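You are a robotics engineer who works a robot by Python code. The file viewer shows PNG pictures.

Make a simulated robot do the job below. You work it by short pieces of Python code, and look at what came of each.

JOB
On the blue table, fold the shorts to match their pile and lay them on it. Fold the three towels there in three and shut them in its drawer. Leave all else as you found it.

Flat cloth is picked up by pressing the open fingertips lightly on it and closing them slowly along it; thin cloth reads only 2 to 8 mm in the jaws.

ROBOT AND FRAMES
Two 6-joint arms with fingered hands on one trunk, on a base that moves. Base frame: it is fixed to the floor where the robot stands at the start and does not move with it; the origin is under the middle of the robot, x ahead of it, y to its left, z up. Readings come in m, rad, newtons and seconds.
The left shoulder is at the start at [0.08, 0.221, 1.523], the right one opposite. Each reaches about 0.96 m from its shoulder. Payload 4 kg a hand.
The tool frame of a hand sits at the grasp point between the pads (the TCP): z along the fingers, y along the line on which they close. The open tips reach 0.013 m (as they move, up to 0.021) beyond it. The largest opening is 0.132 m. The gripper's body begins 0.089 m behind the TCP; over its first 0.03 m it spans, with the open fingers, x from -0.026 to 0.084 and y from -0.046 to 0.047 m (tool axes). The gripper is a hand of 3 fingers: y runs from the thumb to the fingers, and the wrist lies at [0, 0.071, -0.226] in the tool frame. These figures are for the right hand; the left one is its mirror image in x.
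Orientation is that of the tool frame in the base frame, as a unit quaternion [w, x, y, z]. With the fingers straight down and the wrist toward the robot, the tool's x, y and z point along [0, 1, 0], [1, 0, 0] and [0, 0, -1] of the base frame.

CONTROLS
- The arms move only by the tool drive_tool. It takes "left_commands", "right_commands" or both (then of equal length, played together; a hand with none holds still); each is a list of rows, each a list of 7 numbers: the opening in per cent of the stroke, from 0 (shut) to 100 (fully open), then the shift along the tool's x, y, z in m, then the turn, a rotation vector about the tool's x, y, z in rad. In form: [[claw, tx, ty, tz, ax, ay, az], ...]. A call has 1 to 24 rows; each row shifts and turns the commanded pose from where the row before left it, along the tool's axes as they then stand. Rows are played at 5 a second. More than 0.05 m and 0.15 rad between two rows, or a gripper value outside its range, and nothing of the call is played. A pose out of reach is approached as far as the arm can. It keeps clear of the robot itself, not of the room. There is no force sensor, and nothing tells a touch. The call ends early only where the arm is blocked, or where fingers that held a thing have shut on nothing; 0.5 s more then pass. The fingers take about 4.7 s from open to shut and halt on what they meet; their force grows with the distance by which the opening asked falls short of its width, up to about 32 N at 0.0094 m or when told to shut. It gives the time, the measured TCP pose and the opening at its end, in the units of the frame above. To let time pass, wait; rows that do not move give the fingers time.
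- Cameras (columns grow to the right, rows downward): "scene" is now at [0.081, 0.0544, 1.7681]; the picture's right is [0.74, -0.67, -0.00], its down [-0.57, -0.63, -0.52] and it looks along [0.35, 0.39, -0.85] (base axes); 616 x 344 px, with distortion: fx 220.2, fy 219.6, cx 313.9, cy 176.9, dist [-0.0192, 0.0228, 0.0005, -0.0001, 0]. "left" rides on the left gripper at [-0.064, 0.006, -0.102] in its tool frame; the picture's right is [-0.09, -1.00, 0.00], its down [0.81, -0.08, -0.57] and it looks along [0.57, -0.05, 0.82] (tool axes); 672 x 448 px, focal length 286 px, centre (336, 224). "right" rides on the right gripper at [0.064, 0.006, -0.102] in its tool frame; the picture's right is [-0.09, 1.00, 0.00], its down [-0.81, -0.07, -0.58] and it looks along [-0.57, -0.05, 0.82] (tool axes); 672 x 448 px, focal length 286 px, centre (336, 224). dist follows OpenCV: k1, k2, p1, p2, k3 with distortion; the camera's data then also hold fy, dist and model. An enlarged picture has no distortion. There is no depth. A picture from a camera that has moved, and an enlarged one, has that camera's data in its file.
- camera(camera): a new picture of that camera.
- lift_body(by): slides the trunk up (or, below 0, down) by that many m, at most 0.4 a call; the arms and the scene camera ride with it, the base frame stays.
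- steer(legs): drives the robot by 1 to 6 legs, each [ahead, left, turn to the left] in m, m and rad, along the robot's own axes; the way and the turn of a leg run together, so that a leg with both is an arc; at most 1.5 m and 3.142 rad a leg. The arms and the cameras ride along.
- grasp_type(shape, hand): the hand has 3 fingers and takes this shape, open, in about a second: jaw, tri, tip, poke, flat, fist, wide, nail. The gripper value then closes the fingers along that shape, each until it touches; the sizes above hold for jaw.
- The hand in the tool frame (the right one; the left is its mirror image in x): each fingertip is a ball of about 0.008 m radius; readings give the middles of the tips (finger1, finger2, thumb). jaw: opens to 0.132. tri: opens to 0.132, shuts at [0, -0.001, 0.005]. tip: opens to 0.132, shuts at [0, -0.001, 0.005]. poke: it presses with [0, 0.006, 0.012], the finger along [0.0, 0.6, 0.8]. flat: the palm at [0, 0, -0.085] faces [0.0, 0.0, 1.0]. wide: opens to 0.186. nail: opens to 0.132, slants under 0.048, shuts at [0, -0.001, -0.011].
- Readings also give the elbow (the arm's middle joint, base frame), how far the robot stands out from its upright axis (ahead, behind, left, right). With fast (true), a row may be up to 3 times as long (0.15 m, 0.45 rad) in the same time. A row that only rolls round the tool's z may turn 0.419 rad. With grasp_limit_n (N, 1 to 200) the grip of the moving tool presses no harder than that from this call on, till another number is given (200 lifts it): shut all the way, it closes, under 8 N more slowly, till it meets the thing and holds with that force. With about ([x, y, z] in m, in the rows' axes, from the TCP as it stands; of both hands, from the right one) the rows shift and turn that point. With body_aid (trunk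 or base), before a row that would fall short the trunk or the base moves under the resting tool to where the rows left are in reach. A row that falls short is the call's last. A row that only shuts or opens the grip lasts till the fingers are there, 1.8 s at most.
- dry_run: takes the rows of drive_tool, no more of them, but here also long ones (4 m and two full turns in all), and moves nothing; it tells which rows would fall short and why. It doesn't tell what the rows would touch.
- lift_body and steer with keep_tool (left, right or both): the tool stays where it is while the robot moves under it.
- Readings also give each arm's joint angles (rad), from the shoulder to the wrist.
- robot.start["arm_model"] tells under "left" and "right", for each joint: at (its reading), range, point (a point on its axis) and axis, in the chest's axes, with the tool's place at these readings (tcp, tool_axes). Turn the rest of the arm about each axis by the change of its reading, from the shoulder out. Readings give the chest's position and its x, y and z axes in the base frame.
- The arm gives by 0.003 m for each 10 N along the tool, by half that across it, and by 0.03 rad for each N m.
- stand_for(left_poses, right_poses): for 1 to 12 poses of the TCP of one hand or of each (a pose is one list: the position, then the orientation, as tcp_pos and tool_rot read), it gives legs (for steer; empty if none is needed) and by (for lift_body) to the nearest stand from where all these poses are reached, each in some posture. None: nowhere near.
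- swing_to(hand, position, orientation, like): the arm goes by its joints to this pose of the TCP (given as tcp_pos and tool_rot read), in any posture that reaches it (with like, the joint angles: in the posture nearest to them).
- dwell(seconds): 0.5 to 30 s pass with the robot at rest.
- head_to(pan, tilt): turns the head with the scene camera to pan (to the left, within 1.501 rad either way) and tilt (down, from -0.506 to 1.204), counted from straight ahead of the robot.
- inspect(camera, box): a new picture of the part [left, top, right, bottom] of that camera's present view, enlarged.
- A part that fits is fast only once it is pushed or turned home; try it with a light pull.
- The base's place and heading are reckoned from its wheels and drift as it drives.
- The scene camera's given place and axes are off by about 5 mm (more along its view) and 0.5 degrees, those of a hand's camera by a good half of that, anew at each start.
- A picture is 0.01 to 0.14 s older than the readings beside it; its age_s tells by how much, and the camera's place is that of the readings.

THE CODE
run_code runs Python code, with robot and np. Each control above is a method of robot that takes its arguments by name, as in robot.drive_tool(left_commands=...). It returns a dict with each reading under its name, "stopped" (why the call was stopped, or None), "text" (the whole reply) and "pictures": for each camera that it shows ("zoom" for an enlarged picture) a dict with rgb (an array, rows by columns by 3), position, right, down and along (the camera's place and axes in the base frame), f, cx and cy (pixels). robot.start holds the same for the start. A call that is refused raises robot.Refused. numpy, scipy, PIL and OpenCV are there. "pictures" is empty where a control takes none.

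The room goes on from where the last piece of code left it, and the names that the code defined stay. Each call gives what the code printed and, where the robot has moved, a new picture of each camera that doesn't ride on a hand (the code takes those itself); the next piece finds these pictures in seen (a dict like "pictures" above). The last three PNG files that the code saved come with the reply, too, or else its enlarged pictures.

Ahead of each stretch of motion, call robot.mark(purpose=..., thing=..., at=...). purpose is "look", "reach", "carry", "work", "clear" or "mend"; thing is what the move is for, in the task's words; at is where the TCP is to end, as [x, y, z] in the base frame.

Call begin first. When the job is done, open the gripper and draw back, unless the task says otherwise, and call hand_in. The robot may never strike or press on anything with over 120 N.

Request:
begin()

```text
The code runs in /workdir/runs/start0.
clock: 0.0
left_tcp_pos: [0.3887, 0.4838, 0.852]
left_tool_rot: [0.0, 0.707, 0.707, 0.0]
left_width: 0.1319
left_shape: jaw
left_fingertips: [[-0.0116, 0.0747, 0.0046], [0.0123, 0.0738, 0.0043], [0.0002, -0.0757, 0.0039]]
left_joint angles: [0.606, 0.243, 0.0, 1.178, -0.412, -1.99, -0.665]
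left_elbow: [0.184, 0.293, 1.168]
right_tcp_pos: [0.3346, 0.063, 0.8526]
right_tool_rot: [0.0, 0.708, 0.706, 0.0]
right_width: 0.1319
right_shape: jaw
right_fingertips: [[0.0122, 0.0733, 0.0043], [-0.0123, 0.0742, 0.0049], [0.0006, -0.0738, 0.0033]]
right_joint angles: [-0.717, 0.152, 0.0, 1.299, 0.476, -1.969, 0.787]
right_elbow: [0.151, -0.159, 1.158]
trunk travel left (down, up): [-0.775, 0.065]
robot x, y, heading: [0.0016, -0.0, 0.002]
stands out: [0.53, 0.29, 0.54, 0.32]
chest position: [0.0029, 0.0019, 1.5226]
chest axes: [[1.0, 0.0, -0.0019], [0.0, 1.0, -0.0013], [0.0019, 0.0013, 1.0]]
head pan, tilt: [0.831, 1.016]
at 0 s; pictures: scene
```

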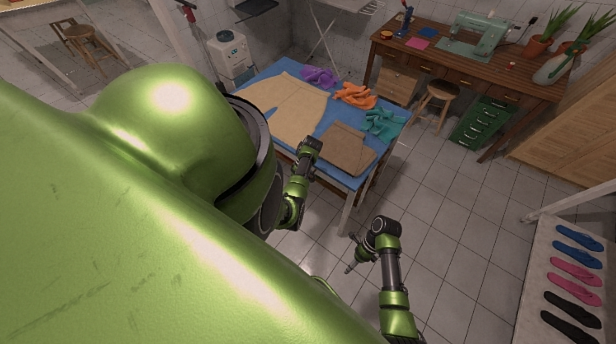

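```python
import json
print({k:v for k,v in robot.start.items() if k not in ('pictures','text')})
p=robot.start['pictures']['scene']
print({k:v for k,v in p.items() if k!='rgb'})
r=robot.inspect(camera='scene', box=[220,40,420,240])
print({k:v for k,v in r['pictures']['zoom'].items() if k!='rgb'}, r['pictures']['zoom']['rgb'].shape)
```

```text
{'stopped': None, 'clock': 0.0, 'left_tcp_pos': [0.3887, 0.4838, 0.852], 'left_tool_rot': [0.0, 0.707, 0.707, 0.0], 'left_width': 0.1319, 'left_shape': 'jaw', 'left_fingertips': [[-0.0116, 0.0747, 0.0046], [0.0123, 0.0738, 0.0043], [0.0002, -0.0757, 0.0039]], 'left_joint angles': [0.606, 0.243, 0.0, 1.178, -0.412, -1.99, -0.665], 'left_elbow': [0.184, 0.293, 1.168], 'right_tcp_pos': [0.3346, 0.063, 0.8526], 'right_tool_rot': [0.0, 0.708, 0.706, 0.0], 'right_width': 0.1319, 'right_shape': 'jaw', 'right_fingertips': [[0.0122, 0.0733, 0.0043], [-0.0123, 0.0742, 0.0049], [0.0006, -0.0738, 0.0033]], 'right_joint angles': [-0.717, 0.152, 0.0, 1.299, 0.476, -1.969, 0.787], 'right_elbow': [0.151, -0.159, 1.158], 'trunk travel left (down, up)': [-0.775, 0.065], 'robot x, y, heading': [0.0016, -0.0, 0.002], 'stands out': [0.53, 0.29, 0.54, 0.32], 'chest position': [0.0029, 0.0019, 1.5226], 'chest axes': [[1.0, 0.0, -0.0019], [0.0, 1.0, -0.0013], [0.0019, 0.0013, 1.0]], 'head pan, tilt': [0.831, 1.016], 'arm_model': {'left': {'at': [0.60633, 0.24243, 0.0, 1.17827, -0.41225, -1.9895, -0.66427], 'range': [[-1.8675, 1.8675], [-1.15192, 2.16421], [0.0, 0.0], [0.03491, 2.56563], [-2.86234, 2.86234], [-2.00713, 2.00713], [-3.00197, 3.00197]], 'point': [[0.0769, 0.2188, 0.1042], [0.0771, 0.2189, 0.0006], [0.0995, 0.2344, -0.1086], [0.182, 0.2916, -0.3541], [0.2664, 0.3501, -0.4077], [0.4554, 0.4812, -0.442], [0.4106, 0.4813, -0.4957]], 'axis': [[-0.0019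, -0.0013, 1.0], [0.5699, -0.8217, 0.0], [0.0, 0.0, 0.0], [0.5699, -0.8217, 0.0], [-0.8128, -0.5637, 0.1473], [0.4737, -0.7865, -0.3962], [0.6404, -0.0013, 0.7681]], 'slides': [False, False, False, False, False, False, False], 'tcp': [0.3854, 0.4816, -0.6678], 'tool_axes': [[-0.0002, 1.0, 0.0018], [1.0, 0.0002, 0.0032], [0.0032, 0.0018, -1.0]]}, 'right': {'at': [-0.71768, 0.15254, 0.0, 1.29783, 0.477, -1.96803, 0.78749], 'range': [[-1.8675, 1.8675], [-1.15192, 2.16421], [0.0, 0.0], [0.03491, 2.56563], [-2.86234, 2.86234], [-2.00713, 2.00713], [-3.00197, 3.00197]], 'point': [[0.0769, -0.2229, 0.1036], [0.0771, -0.2228, 0.0], [0.0902, -0.2114, -0.1112], [0.149, -0.1602, -0.3647], [0.2275, -0.0917, -0.4153], [0.4015, 0.0602, -0.4427], [0.3566, 0.0604, -0.4965]], 'axis': [[0.0019, 0.0013, -1.0], [0.6576, -0.7534, 0.0003], [0.0, 0.0, 0.0], [0.6576, -0.7534, 0.0003], [0.7481, 0.653, -0.1181], [0.5435, -0.705, -0.4556], [-0.6405, 0.0025, -0.7679]], 'slides': [False, False, False, False, False, False, False], 'tcp': [0.3314, 0.0608, -0.6685], 'tool_axes': [[0.0009, 1.0, 0.0024], [1.0, -0.0009, 0.0029], [0.0029, 0.0024, -1.0]]}}}
{'position': array([0.081 , 0.0544, 1.7681]), 'right': array([ 7.381e-01, -6.747e-01, -5.000e-04]), 'down': array([-0.5745, -0.628 , -0.5249]), 'along': array([ 0.3538,  0.3877, -0.8512]), 'f': 220.2, 'cx': 313.9, 'cy': 176.9, 'fy': 219.6, 'dist': array([-0.0192,  0.0228,  0.0005, -0.0001,  0.    ]), 'model': 'radial', 'age_s': 0.125}
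{'position': array([0.081 , 0.0544, 1.7681]), 'right': array([ 7.381e-01, -6.747e-01, -5.000e-04]), 'down': array([-0.5745, -0.628 , -0.5249]), 'along': array([ 0.3538,  0.3877, -0.8512]), 'f': 378.7, 'cx': 297.4, 'cy': 237.2, 'age_s': 0.125} (346, 616, 3)
at 0 s; pictures: 002_zoom.png
```

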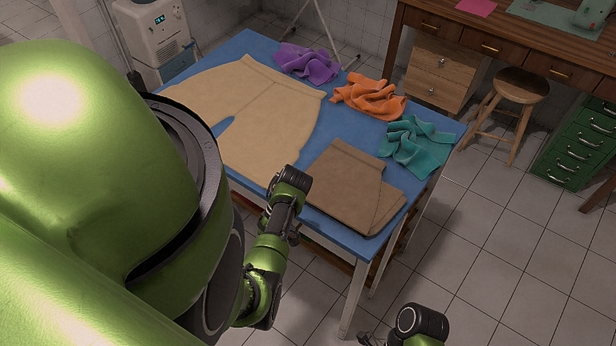

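```python
from PIL import Image
import cv2
def save(p,name,scale=1):
    im=Image.fromarray(p['rgb'])
    if scale!=1: im=im.resize((int(im.width*scale),int(im.height*scale)),Image.LANCZOS)
    im.save(name)
z1=robot.inspect(camera='scene', box=[300,100,400,190])['pictures']['zoom']
save(z1,'a.png',2)
L=robot.camera(camera='left')['pictures']['left']; save(L,'b.png',1.5)
R=robot.camera(camera='right')['pictures']['right']; save(R,'c.png',1.5)
```

```text
at 0 s; pictures: a.png, b.png, c.png
```

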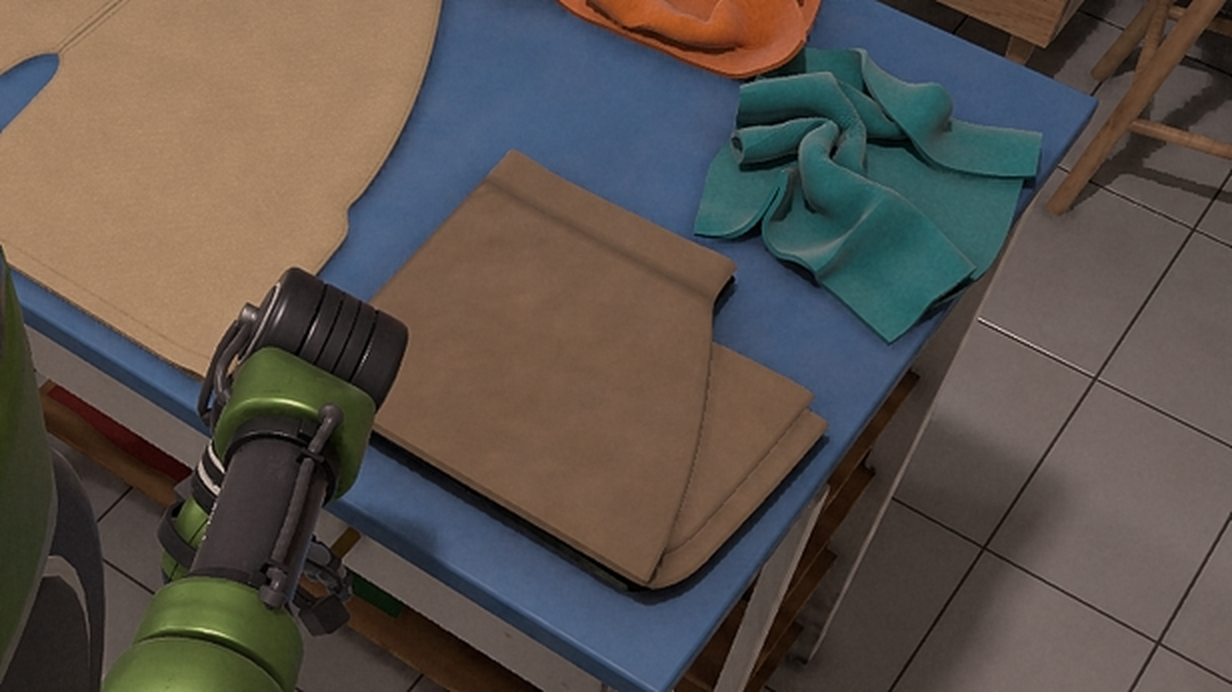

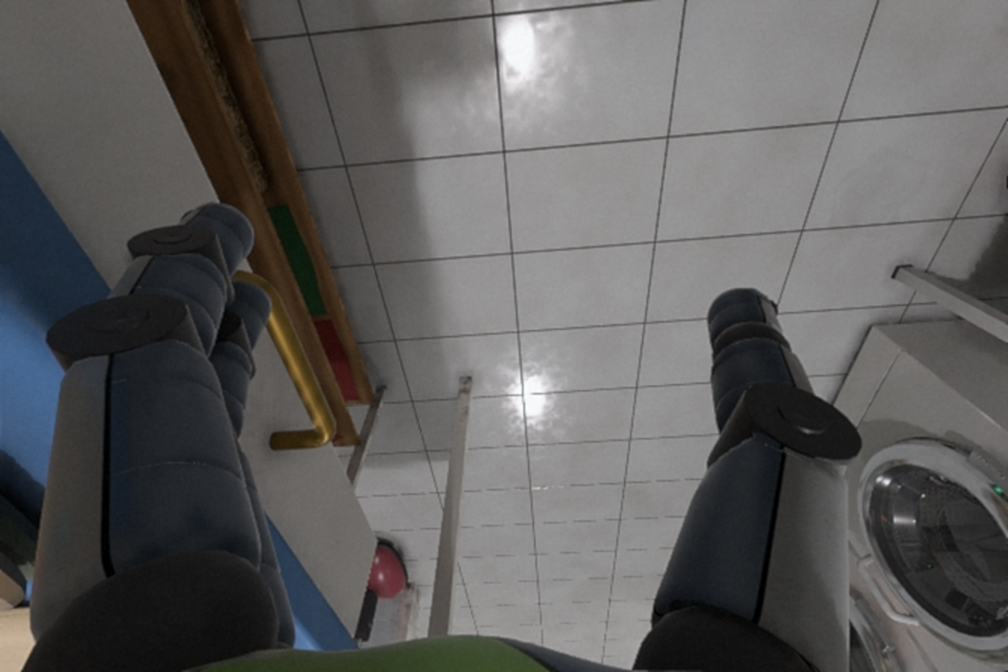

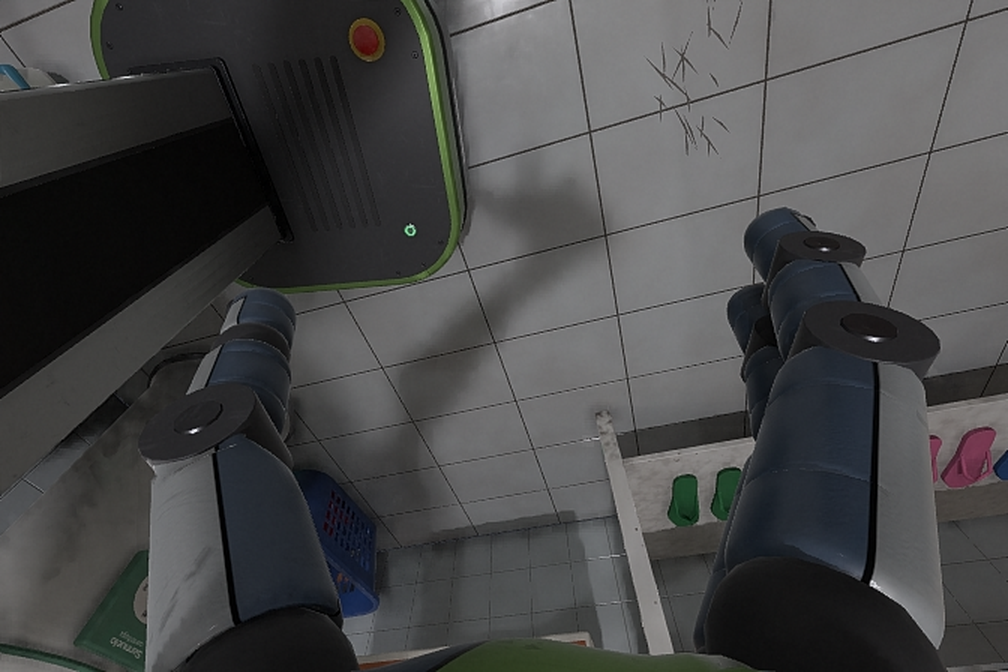

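```python
def ray(p,u,v):
    fx=p['f']; fy=p.get('fy',fx)
    if 'dist' in p and p.get('dist') is not None and np.any(np.array(p['dist'])!=0):
        K=np.array([[fx,0,p['cx']],[0,fy,p['cy']],[0,0,1.]])
        x,y=cv2.undistortPoints(np.array([[[u,v]]],float),K,np.array(p['dist'],float))[0,0]
    else:
        x=(u-p['cx'])/fx; y=(v-p['cy'])/fy
    d=np.array(p['along'])+x*np.array(p['right'])+y*np.array(p['down'])
    return np.array(p['position'],float), d/np.linalg.norm(d)
def onz(p,u,v,z):
    o,d=ray(p,u,v); return o+d*(z-o[2])/d[2]
def proj(p,P):
    P=np.atleast_2d(np.array(P,float))-np.array(p['position'])
    X=P@np.array(p['right']);Y=P@np.array(p['down']);Z=P@np.array(p['along'])
    x=X/Z;y=Y/Z
    fx=p['f']; fy=p.get('fy',fx)
    if p.get('dist') is not None:
        k1,k2,p1,p2,k3=p['dist']; r2=x*x+y*y
        s=1+k1*r2+k2*r2**2+k3*r2**3
        x,y=x*s+2*p1*x*y+p2*(r2+2*x*x), y*s+p1*(r2+2*y*y)+2*p2*x*y
    return np.stack([fx*x+p['cx'],fy*y+p['cy']],1)
def tri(obs):
    A=np.zeros((3,3));b=np.zeros(3)
    for p,u,v in obs:
        o,d=ray(p,u,v); M=np.eye(3)-np.outer(d,d); A+=M;b+=M@o
    X=np.linalg.solve(A,b)
    res=[np.linalg.norm((np.eye(3)-np.outer(ray(p,u,v)[1],ray(p,u,v)[1]))@(X-ray(p,u,v)[0])) for p,u,v in obs]
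    return X,res
np.set_printoptions(precision=4,suppress=True,linewidth=160)
z0=r['pictures']['zoom']
print('leg foot',onz(z0,343,338,0), 'leg foot2', onz(z0,370,298,0))
for z in (0.7,0.75,0.8,0.85):
    print(z,[onz(z0,*q,z)[:2] for q in [(368,261),(467,127),(246,28)]])
z2=robot.inspect(camera='scene', box=[320,160,400,245])['pictures']['zoom'];save(z2,'a.png',2)
z3=robot.inspect(camera='scene', box=[230,50,340,160])['pictures']['zoom'];save(z3,'b.png',2)
z4=robot.inspect(camera='scene', box=[290,55,390,125])['pictures']['zoom'];save(z4,'c.png',2)
print({k:v for k,v in L.items() if k!='rgb'})
```

```text
leg foot [0.598  0.3029 0.    ] leg foot2 [0.8427 0.3521 0.    ]
0.7 [array([0.6309, 0.3231]), array([1.3828, 0.4645]), array([1.1678, 1.6269])]
0.75 [array([0.6052, 0.3105]), array([1.3218, 0.4453]), array([1.1169, 1.5533])]
0.8 [array([0.5795, 0.2979]), array([1.2609, 0.4261]), array([1.066 , 1.4797])]
0.85 [array([0.5537, 0.2854]), array([1.2   , 0.4069]), array([1.0152, 1.4061])]
{'position': array([0.3958, 0.4194, 0.9544]), 'right': array([-0.9957, -0.0926, -0.0007]), 'down': array([-0.0762,  0.8154,  0.5738]), 'along': array([-0.0526,  0.5713, -0.819 ]), 'f': 286.4, 'cx': 336.0, 'cy': 224.0, 'age_s': 0.125}
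at 0 s; pictures: a.png, b.png, c.png
```

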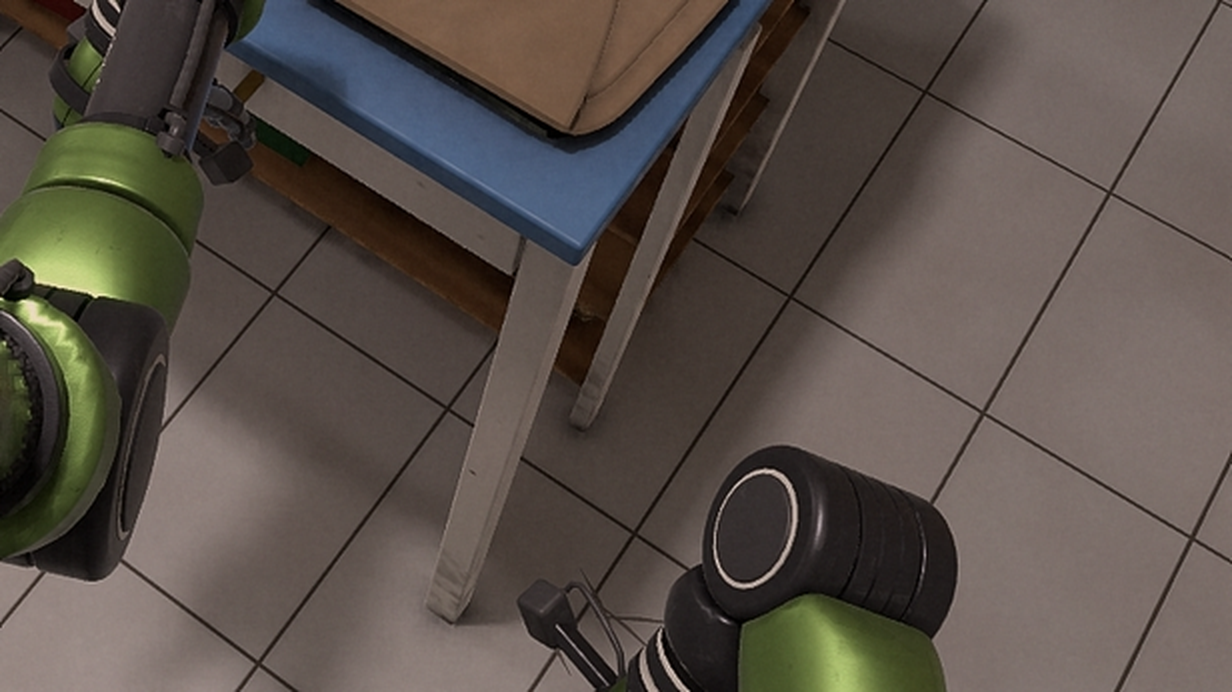

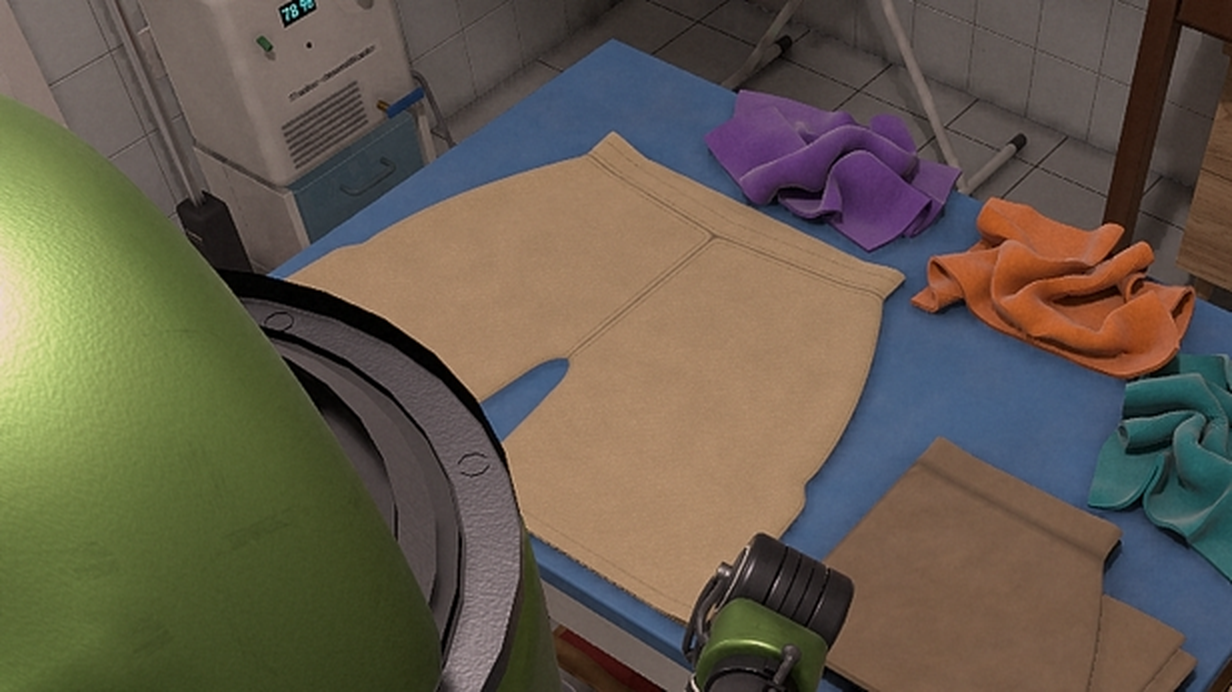

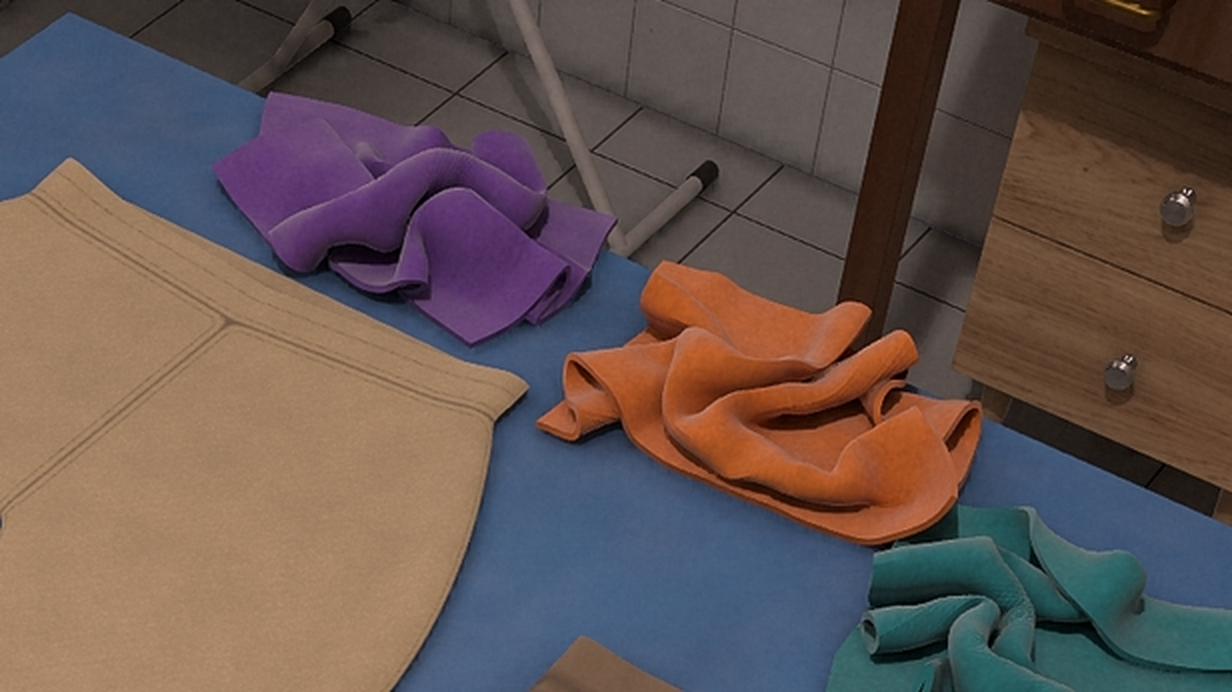

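```python
print('foot1',onz(z2,456/2,622/2,0),'foot2',onz(z2,582/2,428/2,0),'foot3',onz(z2,735/2,212/2,0))
for z in (0.76,0.78,0.8,0.82):
    A=onz(z2,580/2,250/2,z); B=onz(z1,1097/2,98/2,z); C=onz(z3,612/2,38/2,z); E=onz(z3,530/2,545/2,z)
    print(z,A[:2],B[:2],C[:2],np.linalg.norm(B-A),np.linalg.norm(C-B),np.arctan2(*(B-A)[[1,0]]),np.arctan2(*(C-B)[[1,0]])-np.pi/2)
def topview(pics,O,th,xr,yr,z,res=0.001,grid=0.1):
    ex=np.array([np.cos(th),np.sin(th),0]);ey=np.array([-np.sin(th),np.cos(th),0])
    xs=np.arange(xr[1],xr[0],-res); ys=np.arange(yr[1],yr[0],-res)
    X,Y=np.meshgrid(xs,ys,indexing='ij')
    P=np.array([O[0],O[1],z])+X[...,None]*ex+Y[...,None]*ey
    out=np.zeros(X.shape+(3,),np.uint8)
    for p in pics:
        uv=proj(p,P.reshape(-1,3)).reshape(X.shape+(2,)).astype(np.float32)
        front=((P-np.array(p['position']))@np.array(p['along']))>0.01
        h,w=p['rgb'].shape[:2]
        m=front&(uv[...,0]>=0)&(uv[...,0]<=w-1)&(uv[...,1]>=0)&(uv[...,1]<=h-1)
        im=cv2.remap(np.ascontiguousarray(p['rgb']),uv[...,0],uv[...,1],cv2.INTER_CUBIC)
        out[m]=im[m]
    if grid:
        ov=out.copy()
        for gx in np.arange(np.ceil(xr[0]/grid-1e-9)*grid,xr[1]+1e-9,grid):
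            r_=int(round((xr[1]-gx)/res)); cv2.line(ov,(0,r_),(out.shape[1],r_),(255,255,255),1)
        for gy in np.arange(np.ceil(yr[0]/grid-1e-9)*grid,yr[1]+1e-9,grid):
            c_=int(round((yr[1]-gy)/res)); cv2.line(ov,(c_,0),(c_,out.shape[0]),(255,255,255),1)
        out=cv2.addWeighted(ov,0.3,out,0.7,0)
        for gx in np.arange(np.ceil(xr[0]/grid-1e-9)*grid,xr[1]+1e-9,grid):
            r_=int(round((xr[1]-gx)/res)); cv2.putText(out,'%.2f'%gx,(2,r_-2),0,0.45,(255,255,0),1)
        for gy in np.arange(np.ceil(yr[0]/grid-1e-9)*grid,yr[1]+1e-9,grid):
            c_=int(round((yr[1]-gy)/res)); cv2.putText(out,'%.2f'%gy,(c_+2,12),0,0.45,(255,255,0),1)
    return out
A=onz(z2,580/2,250/2,0.8)
Image.fromarray(topview([z0,z3,z4,z1],A,0.18,(-0.1,0.8),(-0.1,1.25),0.8)).save('a.png')
print('base front', onz(R,467/1.5,200/1.5,0.2), onz(R,467/1.5,200/1.5,0.3))
```

```text
foot1 [0.5917 0.2965 0.    ] foot2 [0.8391 0.3502 0.    ] foot3 [1.1631 0.4085 0.    ]
0.76 [0.6032 0.3053] [1.317  0.4418] [1.1095 1.5385] 0.7267747898500944 1.1161899551118106 0.18890608066852196 0.18698155525134097
0.78 [0.5928 0.3003] [1.2925 0.4341] [1.0891 1.5091] 0.7123560855578597 1.0940455258863009 0.18890608066852194 0.18698155525134097
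0.8 [0.5825 0.2953] [1.268  0.4264] [1.0687 1.4796] 0.697937381265625 1.0719010966607911 0.188906080668522 0.18698155525134097
0.82 [0.5721 0.2904] [1.2435 0.4187] [1.0483 1.4502] 0.6835186769733902 1.0497566674352818 0.188906080668522 0.18698155525134097
base front [ 0.2555 -0.1057  0.2   ] [ 0.267  -0.0749  0.3   ]
at 0 s; pictures: a.png
```

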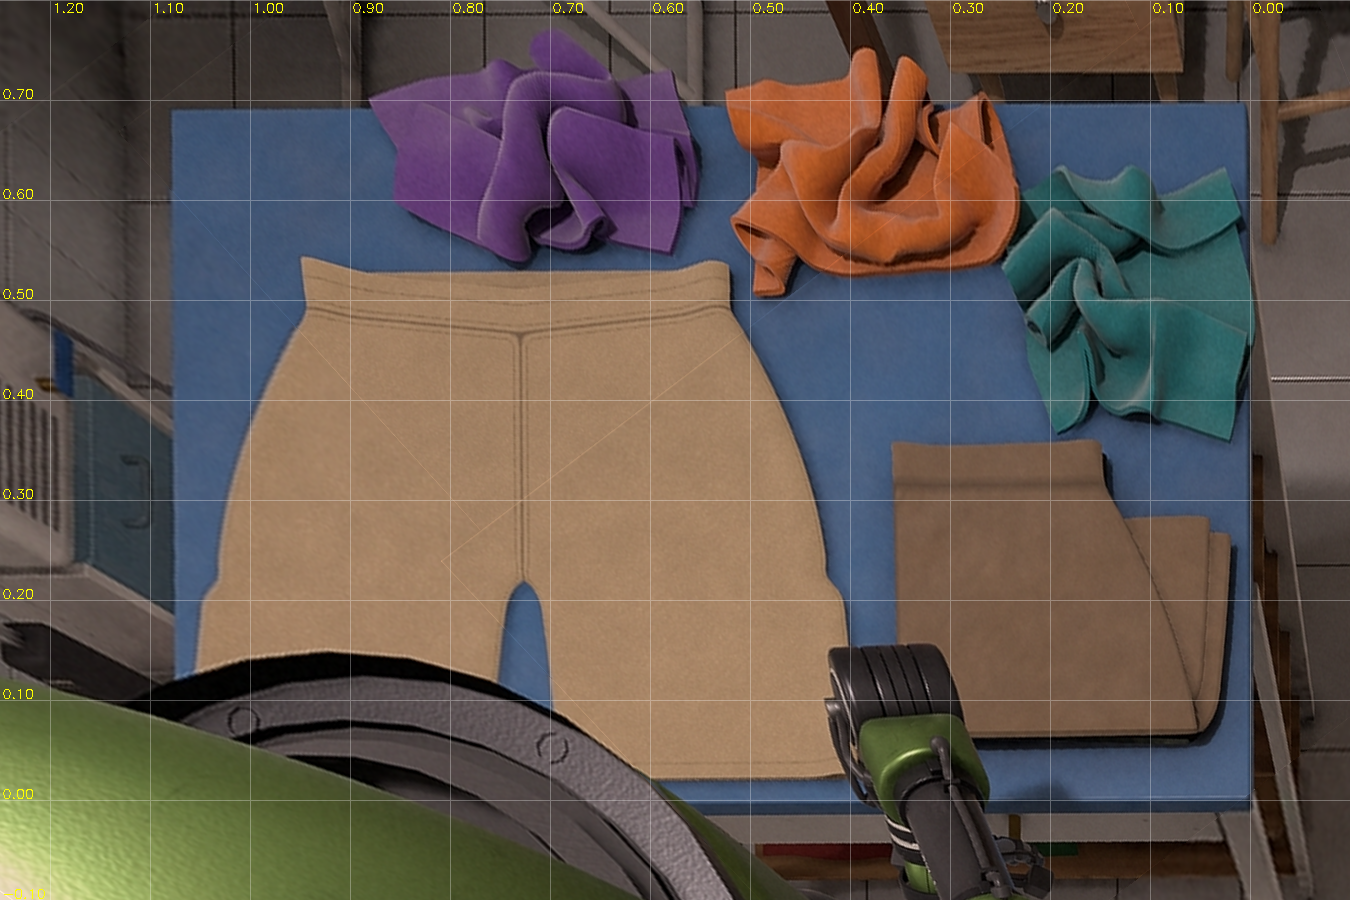

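```python
from scipy.spatial.transform import Rotation as Ro, Slerp
from scipy.optimize import least_squares
AM=robot.start['arm_model']
IDX=[0,1,3,4,5,6]
def rodr(a,t):
    K=np.array([[0,-a[2],a[1]],[a[2],0,-a[0]],[-a[1],a[0],0]])
    return np.eye(3)+np.sin(t)*K+(1-np.cos(t))*K@K
MD={}
for h in AM:
    m=AM[h]; ax=np.array(m['axis']); 
    ax=np.array([a/np.linalg.norm(a) if np.linalg.norm(a)>0 else a for a in ax])
    U,_,Vt=np.linalg.svd(np.array(m['tool_axes']).T)
    MD[h]=dict(at=np.array(m['at']),ax=ax,pt=np.array(m['point']),tcp=np.array(m['tcp']),R=U@Vt,rng=np.array(m['range']))
def fk(h,q,full=False):
    m=MD[h]; Rm=np.eye(3); t=np.zeros(3); pts=[];axs=[]
    for i in range(7):
        pts.append(Rm@m['pt'][i]+t); axs.append(Rm@m['ax'][i])
        if i==2: continue
        Ri=rodr(m['ax'][i],q[i]-m['at'][i]); ti=m['pt'][i]-Ri@m['pt'][i]
        t=Rm@ti+t; Rm=Rm@Ri
    p=Rm@m['tcp']+t; Rt=Rm@m['R']
    return (p,Rt,np.array(pts),np.array(axs)) if full else (p,Rt)
def ik(h,p,Rt,q0=None,iters=60):
    m=MD[h]; q=np.array(m['at'] if q0 is None else q0,float).copy()
    lo=m['rng'][:,0];hi=m['rng'][:,1]
    for it in range(iters):
        pp,RR,pts,axs=fk(h,q,True)
        e=np.r_[p-pp,0.3*Ro.from_matrix(Rt@RR.T).as_rotvec()]
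        if np.linalg.norm(e)<2e-4: break
        J=np.array([np.r_[np.cross(axs[i],pp-pts[i]),0.3*axs[i]] for i in IDX]).T
        dq=J.T@np.linalg.solve(J@J.T+1e-4*np.eye(6),e)
        s=np.max(np.abs(dq)); 
        if s>0.3: dq*=0.3/s
        q[IDX]+=dq; q=np.clip(q,lo,hi)
    pp,RR=fk(h,q); e=np.r_[p-pp,0.3*Ro.from_matrix(Rt@RR.T).as_rotvec()]
    return q,np.linalg.norm(e)
def Rz(a): return Ro.from_euler('z',a).as_matrix()
RD=np.array([[0,1,0],[1,0,0],[0,0,-1.]]).T
for h in ('left','right'):
    print(h, fk(h,np.zeros(7),True))
print('column', onz(R,290/1.5,240/1.5,0.25), onz(R,225/1.5,60/1.5,0.25))
```

```text
left (array([ 0.1696,  0.2201, -0.9346]), array([[-0.0001,  0.7648,  0.6442],
       [ 1.    , -0.0008,  0.0011],
       [ 0.0013,  0.6442, -0.7648]]), array([[ 0.0769,  0.2188,  0.1042],
       [ 0.0771,  0.2189,  0.0006],
       [ 0.0773,  0.219 , -0.1119],
       [ 0.1157,  0.2194, -0.3744],
       [ 0.078 ,  0.2195, -0.4839],
       [ 0.0784,  0.2198, -0.7165],
       [ 0.0785,  0.2199, -0.7864]]), array([[-0.0019, -0.0013,  1.    ],
       [ 0.0001, -1.    , -0.0013],
       [ 0.    ,  0.    ,  0.    ],
       [ 0.0001, -1.    , -0.0013],
       [-0.0019, -0.0013,  1.    ],
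       [ 0.0002, -1.    , -0.0013],
       [-0.0018, -0.0014,  1.    ]]))
right (array([ 0.1696, -0.2216, -0.9352]), array([[ 0.    ,  0.765 ,  0.644 ],
       [ 1.    , -0.0009,  0.001 ],
       [ 0.0013,  0.644 , -0.765 ]]), array([[ 0.0769, -0.2229,  0.1036],
       [ 0.0771, -0.2228, -0.    ],
       [ 0.0773, -0.2226, -0.1125],
       [ 0.1157, -0.2223, -0.375 ],
       [ 0.078 , -0.2222, -0.4845],
       [ 0.0784, -0.2218, -0.7171],
       [ 0.0785, -0.2217, -0.7871]]), array([[ 0.0019,  0.0013, -1.    ],
       [-0.0001, -1.    , -0.0013],
       [ 0.    ,  0.    ,  0.    ],
       [-0.0001, -1.    , -0.0013],
       [ 0.0017,  0.0013, -1.    ],
       [-0.    , -1.    , -0.0014],
       [ 0.0017,  0.0014, -1.    ]]))
column [-0.0541 -0.1302  0.25  ] [-0.0438  0.1328  0.25  ]
at 0 s; pictures: none, as the robot has not moved
```

```python
SEEDS=[np.array([0,0.3,0,1.0,0,-1.6,0]),np.array([0,0.6,0,0.8,0.8,-1.5,1.5]),np.array([0,0.6,0,0.8,-0.8,-1.5,-1.5]),np.array([0,0.6,0,0.8,0,-1.0,2.8]),np.array([0,0.6,0,0.8,0,-1.0,-2.8])]
def ikbest(h,p,Rt,seeds=None):
    best=None
    for s in (seeds or SEEDS):
        s=s.copy()
        if seeds is None:
            sh=MD[h]['pt'][1]; a=np.arctan2(p[1]-sh[1],p[0]-sh[0]); s[0]=a if h=='left' else -a
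        q,e=ik(h,p,Rt,s,40)
        if e<1e-3: return q,e
        if best is None or e<best[1]: best=(q,e)
    return best
import time
t=time.time()
for H in (1.52,1.42,1.32,1.22):
    print('chest',H)
    for yaw in (0,45,90,135,170,-45,-90,-135):
        s=''
        for d in np.arange(0.2,0.96,0.05):
            q,e=ikbest('left',np.array([d,0.22,0.81-H]),Rz(np.radians(yaw))@RD)
            s+=' %.2f'%d if e<1e-3 else '  -- '
        print('%5d'%yaw,s)
print(time.time()-t)
```

```text
chest 1.52
    0  0.20  --   --   --   --  0.45 0.50  --   --   --   --   --   --   --   --   -- 
   45  0.20 0.25 0.30 0.35 0.40 0.45 0.50 0.55  --   --   --   --   --   --   --   -- 
   90  0.20 0.25 0.30 0.35 0.40 0.45 0.50 0.55 0.60  --   --   --   --   --   --   -- 
  135  0.20 0.25 0.30 0.35 0.40 0.45 0.50 0.55 0.60 0.65  --   --   --   --   --   -- 
  170  0.20 0.25 0.30 0.35 0.40 0.45 0.50 0.55 0.60 0.65  --   --   --   --   --   -- 
  -45  0.20 0.25 0.30 0.35 0.40 0.45 0.50 0.55  --   --   --   --   --   --   --   -- 
  -90  0.20 0.25 0.30 0.35 0.40 0.45 0.50 0.55 0.60  --   --   --   --   --   --   -- 
 -135  0.20 0.25 0.30 0.35 0.40 0.45 0.50 0.55 0.60 0.65  --   --   --   --   --   -- 
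chest 1.42
    0   --   --   --   --   --   --   --   --  0.60  --   --   --   --   --   --   -- 
   45   --   --   --   --   --   --   --   --  0.60  --   --   --   --   --   --   -- 
   90  0.20 0.25 0.30 0.35 0.40 0.45 0.50 0.55 0.60 0.65  --   --   --   --   --   -- 
  135  0.20 0.25 0.30 0.35 0.40 0.45 0.50 0.55 0.60 0.65 0.70  --   --   --   --   -- 
  170  0.20 0.25 0.30 0.35 0.40 0.45 0.50 0.55 0.60 0.65 0.70 0.75  --   --   --   -- 
  -45   --   --   --   --   --   --   --   --  0.60  --   --   --   --   --   --   -- 
  -90  0.20 0.25 0.30 0.35 0.40 0.45 0.50 0.55 0.60 0.65  --   --   --   --   --   -- 
 -135  0.20 0.25 0.30 0.35 0.40 0.45 0.50 0.55 0.60 0.65 0.70  --   --   --   --   -- 
chest 1.32
    0   --   --   --   --   --   --   --   --   --   --   --   --   --   --   --   -- 
   45   --   --   --   --   --   --   --   --   --   --   --   --   --   --   --   -- 
   90   --   --   --   --  0.40 0.45 0.50 0.55 0.60 0.65 0.70  --   --   --   --   -- 
  135  0.20 0.25 0.30 0.35 0.40 0.45 0.50 0.55 0.60 0.65 0.70 0.75  --   --   --   -- 
  170  0.20 0.25 0.30 0.35 0.40 0.45 0.50 0.55 0.60 0.65 0.70 0.75 0.80  --   --   -- 
  -45   --   --   --   --   --   --   --   --   --   --   --   --   --   --   --   -- 
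  -90   --   --   --   --  0.40 0.45 0.50 0.55 0.60 0.65 0.70  --   --   --   --   -- 
 -135  0.20 0.25 0.30 0.35 0.40 0.45 0.50 0.55 0.60 0.65 0.70 0.75  --   --   --   -- 
chest 1.22
    0   --   --   --   --   --   --   --   --   --   --   --   --   --   --   --   -- 
   45   --   --   --   --   --   --   --   --   --   --   --   --   --   --   --   -- 
   90   --   --   --   --   --   --   --   --   --  0.65 0.70 0.75  --   --   --   -- 
  135   --   --   --  0.35 0.40 0.45 0.50 0.55 0.60 0.65 0.70 0.75 0.80  --   --   -- 
  170   --   --   --   --  0.40 0.45 0.50 0.55 0.60 0.65 0.70 0.75 0.80  --   --   -- 
  -45   --   --   --   --   --   --   --   --   --   --   --   --   --   --   --   -- 
  -90   --   --   --   --   --   --   --   --   --  0.65 0.70 0.75  --   --   --   -- 
 -135   --   --   --  0.35 0.40 0.45 0.50 0.55 0.60 0.65 0.70 0.75 0.80  --   --   -- 
32.50139665603638
at 0 s; pictures: none, as the robot has not moved
```

```python
TH=0.188; TO=np.array([0.5825,0.2953,0]); ZT=0.80
def T2B(p): p=np.array(p,float); return TO+Rz(TH)@p
def B2T(p): return Rz(-TH)@(np.array(p,float)-TO)
def RT(psi,lean=(0,0)):
    # tool orientation in T frame: yaw psi (deg) of tool y; lean = direction (x,y) in deg toward which the hand's body leans
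    lx,ly=np.radians(lean); rv=np.array([-ly,lx,0.])
    return Ro.from_rotvec(rv).as_matrix()@Rz(np.radians(psi))@RD
def inchest(st,p,Rt):
    x0,y0,ph,H=st; Rr=Rz(-np.radians(ph))
    return Rr@(np.array(p)-np.array([x0,y0,H])),Rr@Rt
def caps(h,q):
    p,Rt,pts,axs=fk(h,q,True); sx=1 if h=='right' else -1
    return [(pts[1],pts[3],0.06),(pts[3],pts[4],0.06),(pts[4],pts[5],0.05),(pts[5],pts[6],0.05),(pts[6],p-0.1*Rt[:,2],0.05),(p-0.1*Rt[:,2],p-0.02*Rt[:,2],0.035),(p+Rt@np.array([sx*0.064,0.006,-0.11]),p+Rt@np.array([sx*0.06,0.02,-0.15]),0.03)]
def segd(a,b,c,d):
    s=np.linspace(0,1,9)[:,None]; P=a+s*(b-a); v=d-c
    t=np.clip((P-c)@v/(v@v),0,1)[:,None]; return np.min(np.linalg.norm(P-(c+t*v),axis=1))
def clear2(ql,qr):
    return min(segd(a,b,c,d)-r1-r2 for a,b,r1 in caps('left',ql) for c,d,r2 in caps('right',qr))
def margin(h,q):
    m=MD[h]['rng']; mm=np.minimum(q-m[:,0],m[:,1]-q); mm[3]=min(q[3]-0.35,m[3,1]-q[3]); return mm[IDX].min()
def seed(h,p,Rt):
    sh=MD[h]['pt'][1]; a=np.arctan2(p[1]-sh[1],p[0]-sh[0]); y=Rt[:,1]
    rel=(np.arctan2(y[1],y[0])-a+np.pi)%(2*np.pi)-np.pi
    s=1 if h=='left' else -1
    return np.array([s*a,0.5,0,1.0,s*0.6*np.sin(rel),-1.3,s*np.clip(rel,-2.8,2.8)])
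def solve(h,st,p,Rt,q0=None):
    pc,Rc=inchest(st,p,Rt)
    q,e=ik(h,pc,Rc,seed(h,pc,Rc) if q0 is None else q0,30)
    return q,e
st=(-0.25,0.8,25,1.45)
print(solve('left',st,(0.07,1.015,0.81),RT(90)),solve('right',st,(0.49,0.91,0.81),RT(-90)))
res=[]
t=time.time()
for H in (1.4,1.46):
  for x0 in (-0.2,-0.26):
    for ph in (15,30,45):
      for y0 in (0.7,0.8,0.9):
        st=(x0,y0,ph,H)
        ql,e1=solve('left',st,(0.07,1.015,0.81),RT(90)); qr,e2=solve('right',st,(0.49,0.91,0.81),RT(-100))
        if max(e1,e2)>1e-3: continue
        out=[]
        for b in (0,0.2,0.3,0.4):
            s2=(x0,y0-b,ph,H)
            ql2,e1=solve('left',s2,(0.07,0.445,0.83),RT(90,(0,-15))); qr2,e2=solve('right',s2,(0.49,0.55,0.83),RT(-100,(0,-20)))
            out.append('b%.1f:'%b+('%.2f/%.2f'%(clear2(ql2,qr2),min(margin('left',ql2),margin('right',qr2))) if max(e1,e2)<1e-3 else 'x'))
        print(st,'%.2f %.2f %.2f'%(clear2(ql,qr),margin('left',ql),margin('right',qr)),out)
print(time.time()-t)
```

```text
(array([-0.2798, -0.089 ,  0.    ,  1.6581,  0.6939, -1.6711,  1.4503]), np.float64(0.0001089020552518464)) (array([ 0.0892,  0.7817,  0.    ,  0.4   ,  0.7453, -1.0414,  1.583 ]), np.float64(0.02163319959197201))
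(-0.2, 0.8, 15, 1.4) 0.25 0.21 0.38 ['b0.0:0.01/0.17', 'b0.2:-0.02/0.45', 'b0.3:0.03/0.53', 'b0.4:0.09/0.39']
(-0.2, 0.9, 15, 1.4) 0.20 0.46 0.62 ['b0.0:x', 'b0.2:-0.03/0.37', 'b0.3:-0.02/0.45', 'b0.4:0.03/0.53']
(-0.2, 0.7, 30, 1.4) 0.27 0.03 0.50 ['b0.0:-0.02/0.33', 'b0.2:-0.01/0.52', 'b0.3:0.05/0.43', 'b0.4:0.11/0.32']
(-0.2, 0.8, 30, 1.4) 0.23 0.21 0.77 ['b0.0:x', 'b0.2:-0.05/0.47', 'b0.3:-0.01/0.52', 'b0.4:0.05/0.43']
(-0.2, 0.9, 30, 1.4) 0.17 0.41 0.64 ['b0.0:x', 'b0.2:-0.02/0.33', 'b0.3:-0.05/0.47', 'b0.4:-0.01/0.52']
(-0.2, 0.7, 45, 1.4) 0.25 0.06 0.82 ['b0.0:0.01/0.19', 'b0.2:-0.03/0.48', 'b0.3:0.02/0.40', 'b0.4:0.08/0.29']
(-0.2, 0.8, 45, 1.4) 0.20 0.20 0.68 ['b0.0:x', 'b0.2:-0.05/0.32', 'b0.3:-0.03/0.48', 'b0.4:0.02/0.40']
(-0.2, 0.9, 45, 1.4) 0.14 0.37 0.54 ['b0.0:x', 'b0.2:0.01/0.19', 'b0.3:-0.05/0.32', 'b0.4:-0.03/0.48']
(-0.26, 0.9, 15, 1.4) 0.23 0.42 -0.01 ['b0.0:x', 'b0.2:x', 'b0.3:0.03/0.10', 'b0.4:x']
(-0.26, 0.8, 30, 1.4) 0.23 0.23 0.40 ['b0.0:x', 'b0.2:-0.03/0.55', 'b0.3:0.01/0.52', 'b0.4:0.07/0.39']
(-0.26, 0.9, 30, 1.4) 0.18 0.40 0.59 ['b0.0:x', 'b0.2:-0.01/0.43', 'b0.3:-0.03/0.55', 'b0.4:0.01/0.52']
(-0.26, 0.7, 45, 1.4) 0.25 0.12 0.50 ['b0.0:0.01/0.22', 'b0.2:-0.03/0.53', 'b0.3:0.03/0.41', 'b0.4:0.09/0.31']
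(-0.26, 0.8, 45, 1.4) 0.20 0.24 0.72 ['b0.0:x', 'b0.2:-0.04/0.39', 'b0.3:-0.03/0.53', 'b0.4:0.03/0.41']
(-0.26, 0.9, 45, 1.4) 0.14 0.38 0.60 ['b0.0:x', 'b0.2:0.01/0.22', 'b0.3:-0.04/0.39', 'b0.4:-0.03/0.53']
(-0.2, 0.9, 15, 1.46) 0.23 0.60 0.29 ['b0.0:x', 'b0.2:0.04/0.23', 'b0.3:0.04/0.32', 'b0.4:0.08/0.22']
(-0.2, 0.7, 30, 1.46) 0.29 0.17 0.03 ['b0.0:0.02/0.36', 'b0.2:0.03/0.62', 'b0.3:0.08/0.49', 'b0.4:0.15/0.09']
(-0.2, 0.8, 30, 1.46) 0.24 0.35 0.51 ['b0.0:x', 'b0.2:-0.01/0.47', 'b0.3:0.03/0.62', 'b0.4:0.08/0.49']
(-0.2, 0.9, 30, 1.46) 0.20 0.55 0.68 ['b0.0:x', 'b0.2:0.02/0.36', 'b0.3:-0.01/0.47', 'b0.4:0.03/0.62']
(-0.2, 0.7, 45, 1.46) 0.26 0.20 0.58 ['b0.0:0.03/0.19', 'b0.2:-0.01/0.48', 'b0.3:0.05/0.56', 'b0.4:0.11/0.45']
(-0.2, 0.8, 45, 1.46) 0.22 0.33 0.78 ['b0.0:x', 'b0.2:-0.01/0.32', 'b0.3:-0.01/0.48', 'b0.4:0.05/0.56']
(-0.2, 0.9, 45, 1.46) 0.16 0.50 0.68 ['b0.0:x', 'b0.2:0.03/0.19', 'b0.3:-0.01/0.32', 'b0.4:-0.01/0.48']
(-0.26, 0.9, 30, 1.46) 0.22 0.54 0.24 ['b0.0:x', 'b0.2:x', 'b0.3:0.06/0.14', 'b0.4:0.08/0.11']
(-0.26, 0.7, 45, 1.46) 0.28 0.27 0.05 ['b0.0:x', 'b0.2:0.02/0.48', 'b0.3:0.06/0.40', 'b0.4:0.13/0.04']
(-0.26, 0.8, 45, 1.46) 0.22 0.38 0.44 ['b0.0:x', 'b0.2:0.02/0.39', 'b0.3:0.02/0.48', 'b0.4:0.06/0.40']
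(-0.26, 0.9, 45, 1.46) 0.18 0.52 0.56 ['b0.0:x', 'b0.2:x', 'b0.3:0.02/0.39', 'b0.4:0.02/0.48']
1.2074809074401855
at 0 s; pictures: none, as the robot has not moved
```

```python
for name,(u,v) in dict(leg=(465,380),rackleg=(382,388),pole=(897,272),wm1=(870,325),wm2=(835,395),wm3=(1000,318)).items():
    P=onz(L,u/1.5,v/1.5,0); print(name,P,B2T(P))
s0=robot.start['pictures']['scene']
Image.fromarray(topview([s0,L,R],[0,0],0,(-0.9,2.4),(-1.0,2.8),0.0,res=0.004,grid=0.5)).save('a.png')
zz=robot.inspect(camera='scene', box=[0,0,260,146])['pictures']['zoom'];save(zz,'b.png',2)
zz=robot.inspect(camera='left', box=[440,60,672,448])['pictures']['zoom'];save(zz,'c.png',1.5)
```

```text
leg [0.4334 1.2521 0.    ] [0.0324 0.9678 0.    ]
rackleg [0.6772 1.3062 0.    ] [0.282  0.9754 0.    ]
pole [-0.6082  0.8044 -0.    ] [-1.0745  0.7226 -0.    ]
wm1 [-0.6326  0.9588  0.    ] [-1.0696  0.8789  0.    ]
wm2 [-0.6739  1.2079  0.    ] [-1.0637  1.1313  0.    ]
wm3 [-0.9603  0.906  -0.    ] [-1.4015  0.8883 -0.    ]
at 0 s; pictures: a.png, b.png, c.png
```

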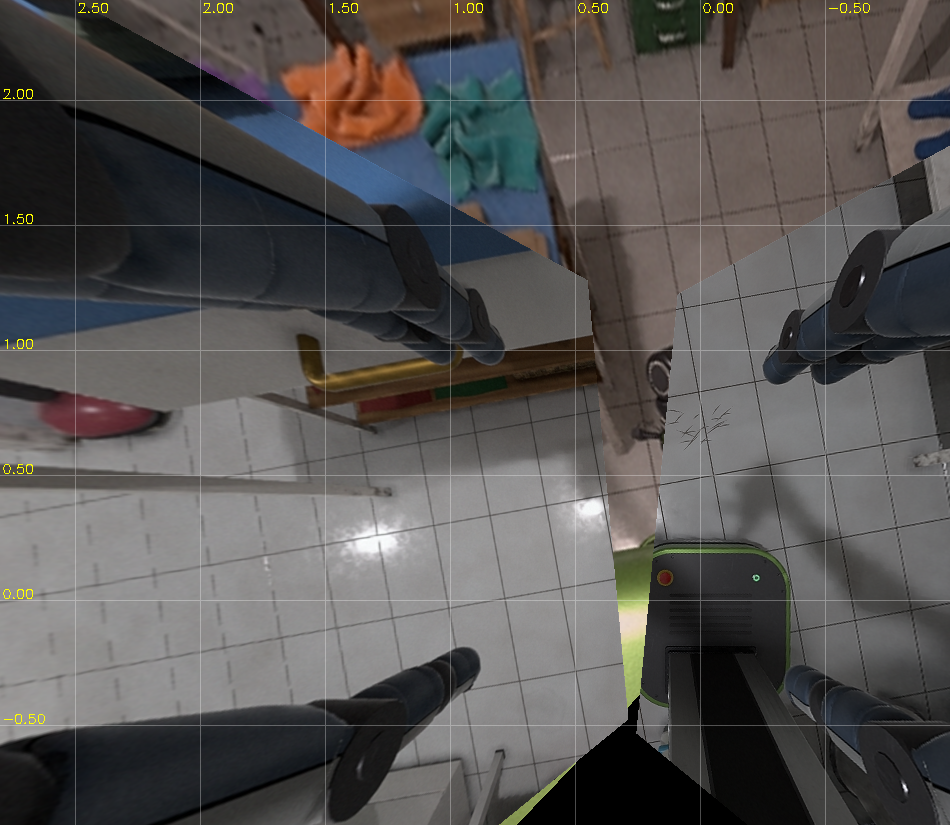

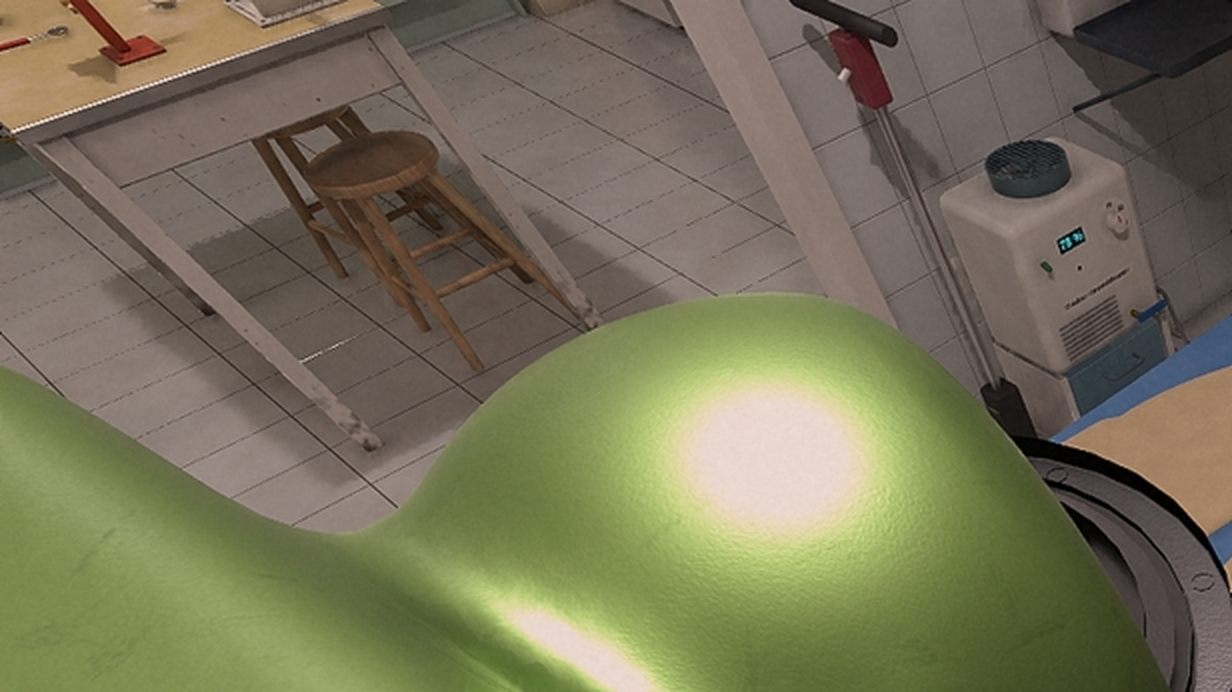

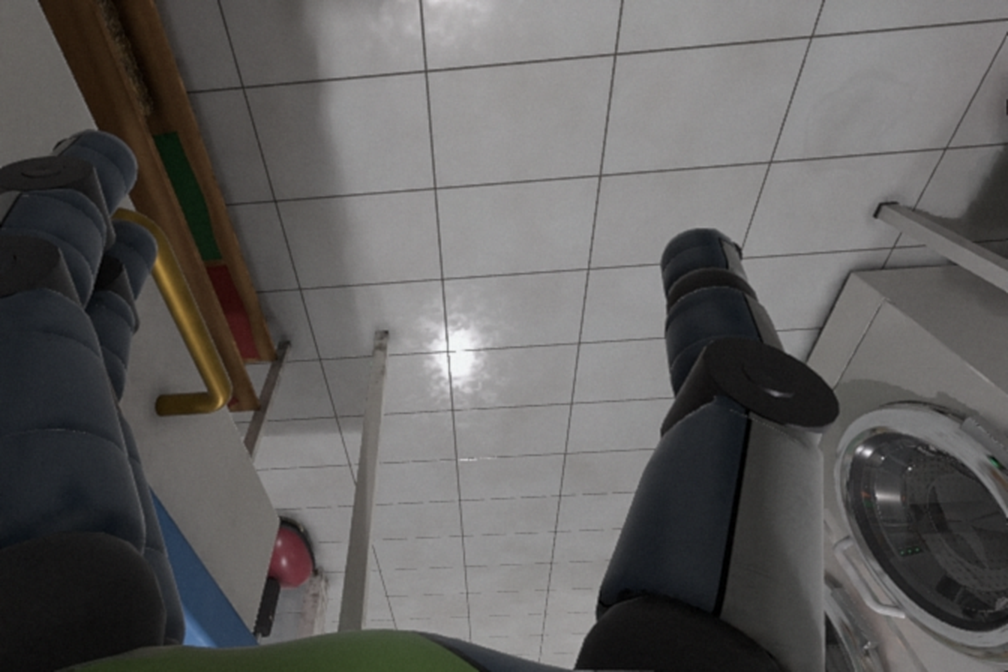

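```python
def plane(p,a,b):
    o,d1=ray(p,*a); _,d2=ray(p,*b); n=np.cross(d1,d2); return o,n/np.linalg.norm(n)
def hit(p,u,v,pl):
    o,d=ray(p,u,v); return o+d*((pl[0]-o)@pl[1])/(d@pl[1])
pl=plane(L,(0,130/1.5),(355/1.5,648/1.5))
print('underside edge',hit(z2,225/2,48/2,pl),hit(z2,575/2,265/2,pl))
pl2=plane(L,(128/1.5,0),(372/1.5,535/1.5))
print('drawer bottom edge',hit(z2,270/2,125/2,pl2),hit(z2,513/2,275/2,pl2))
Image.fromarray(np.clip(L['rgb'][150:448,0:330].astype(float)*1.8,0,255).astype(np.uint8)).resize((990,894),Image.LANCZOS).save('a.png')
```

```text
underside edge [0.5063 0.5352 0.8358] [0.5586 0.2838 0.8274]
drawer bottom edge [0.5341 0.5212 0.7305] [0.5878 0.3383 0.6981]
at 0 s; pictures: a.png
```

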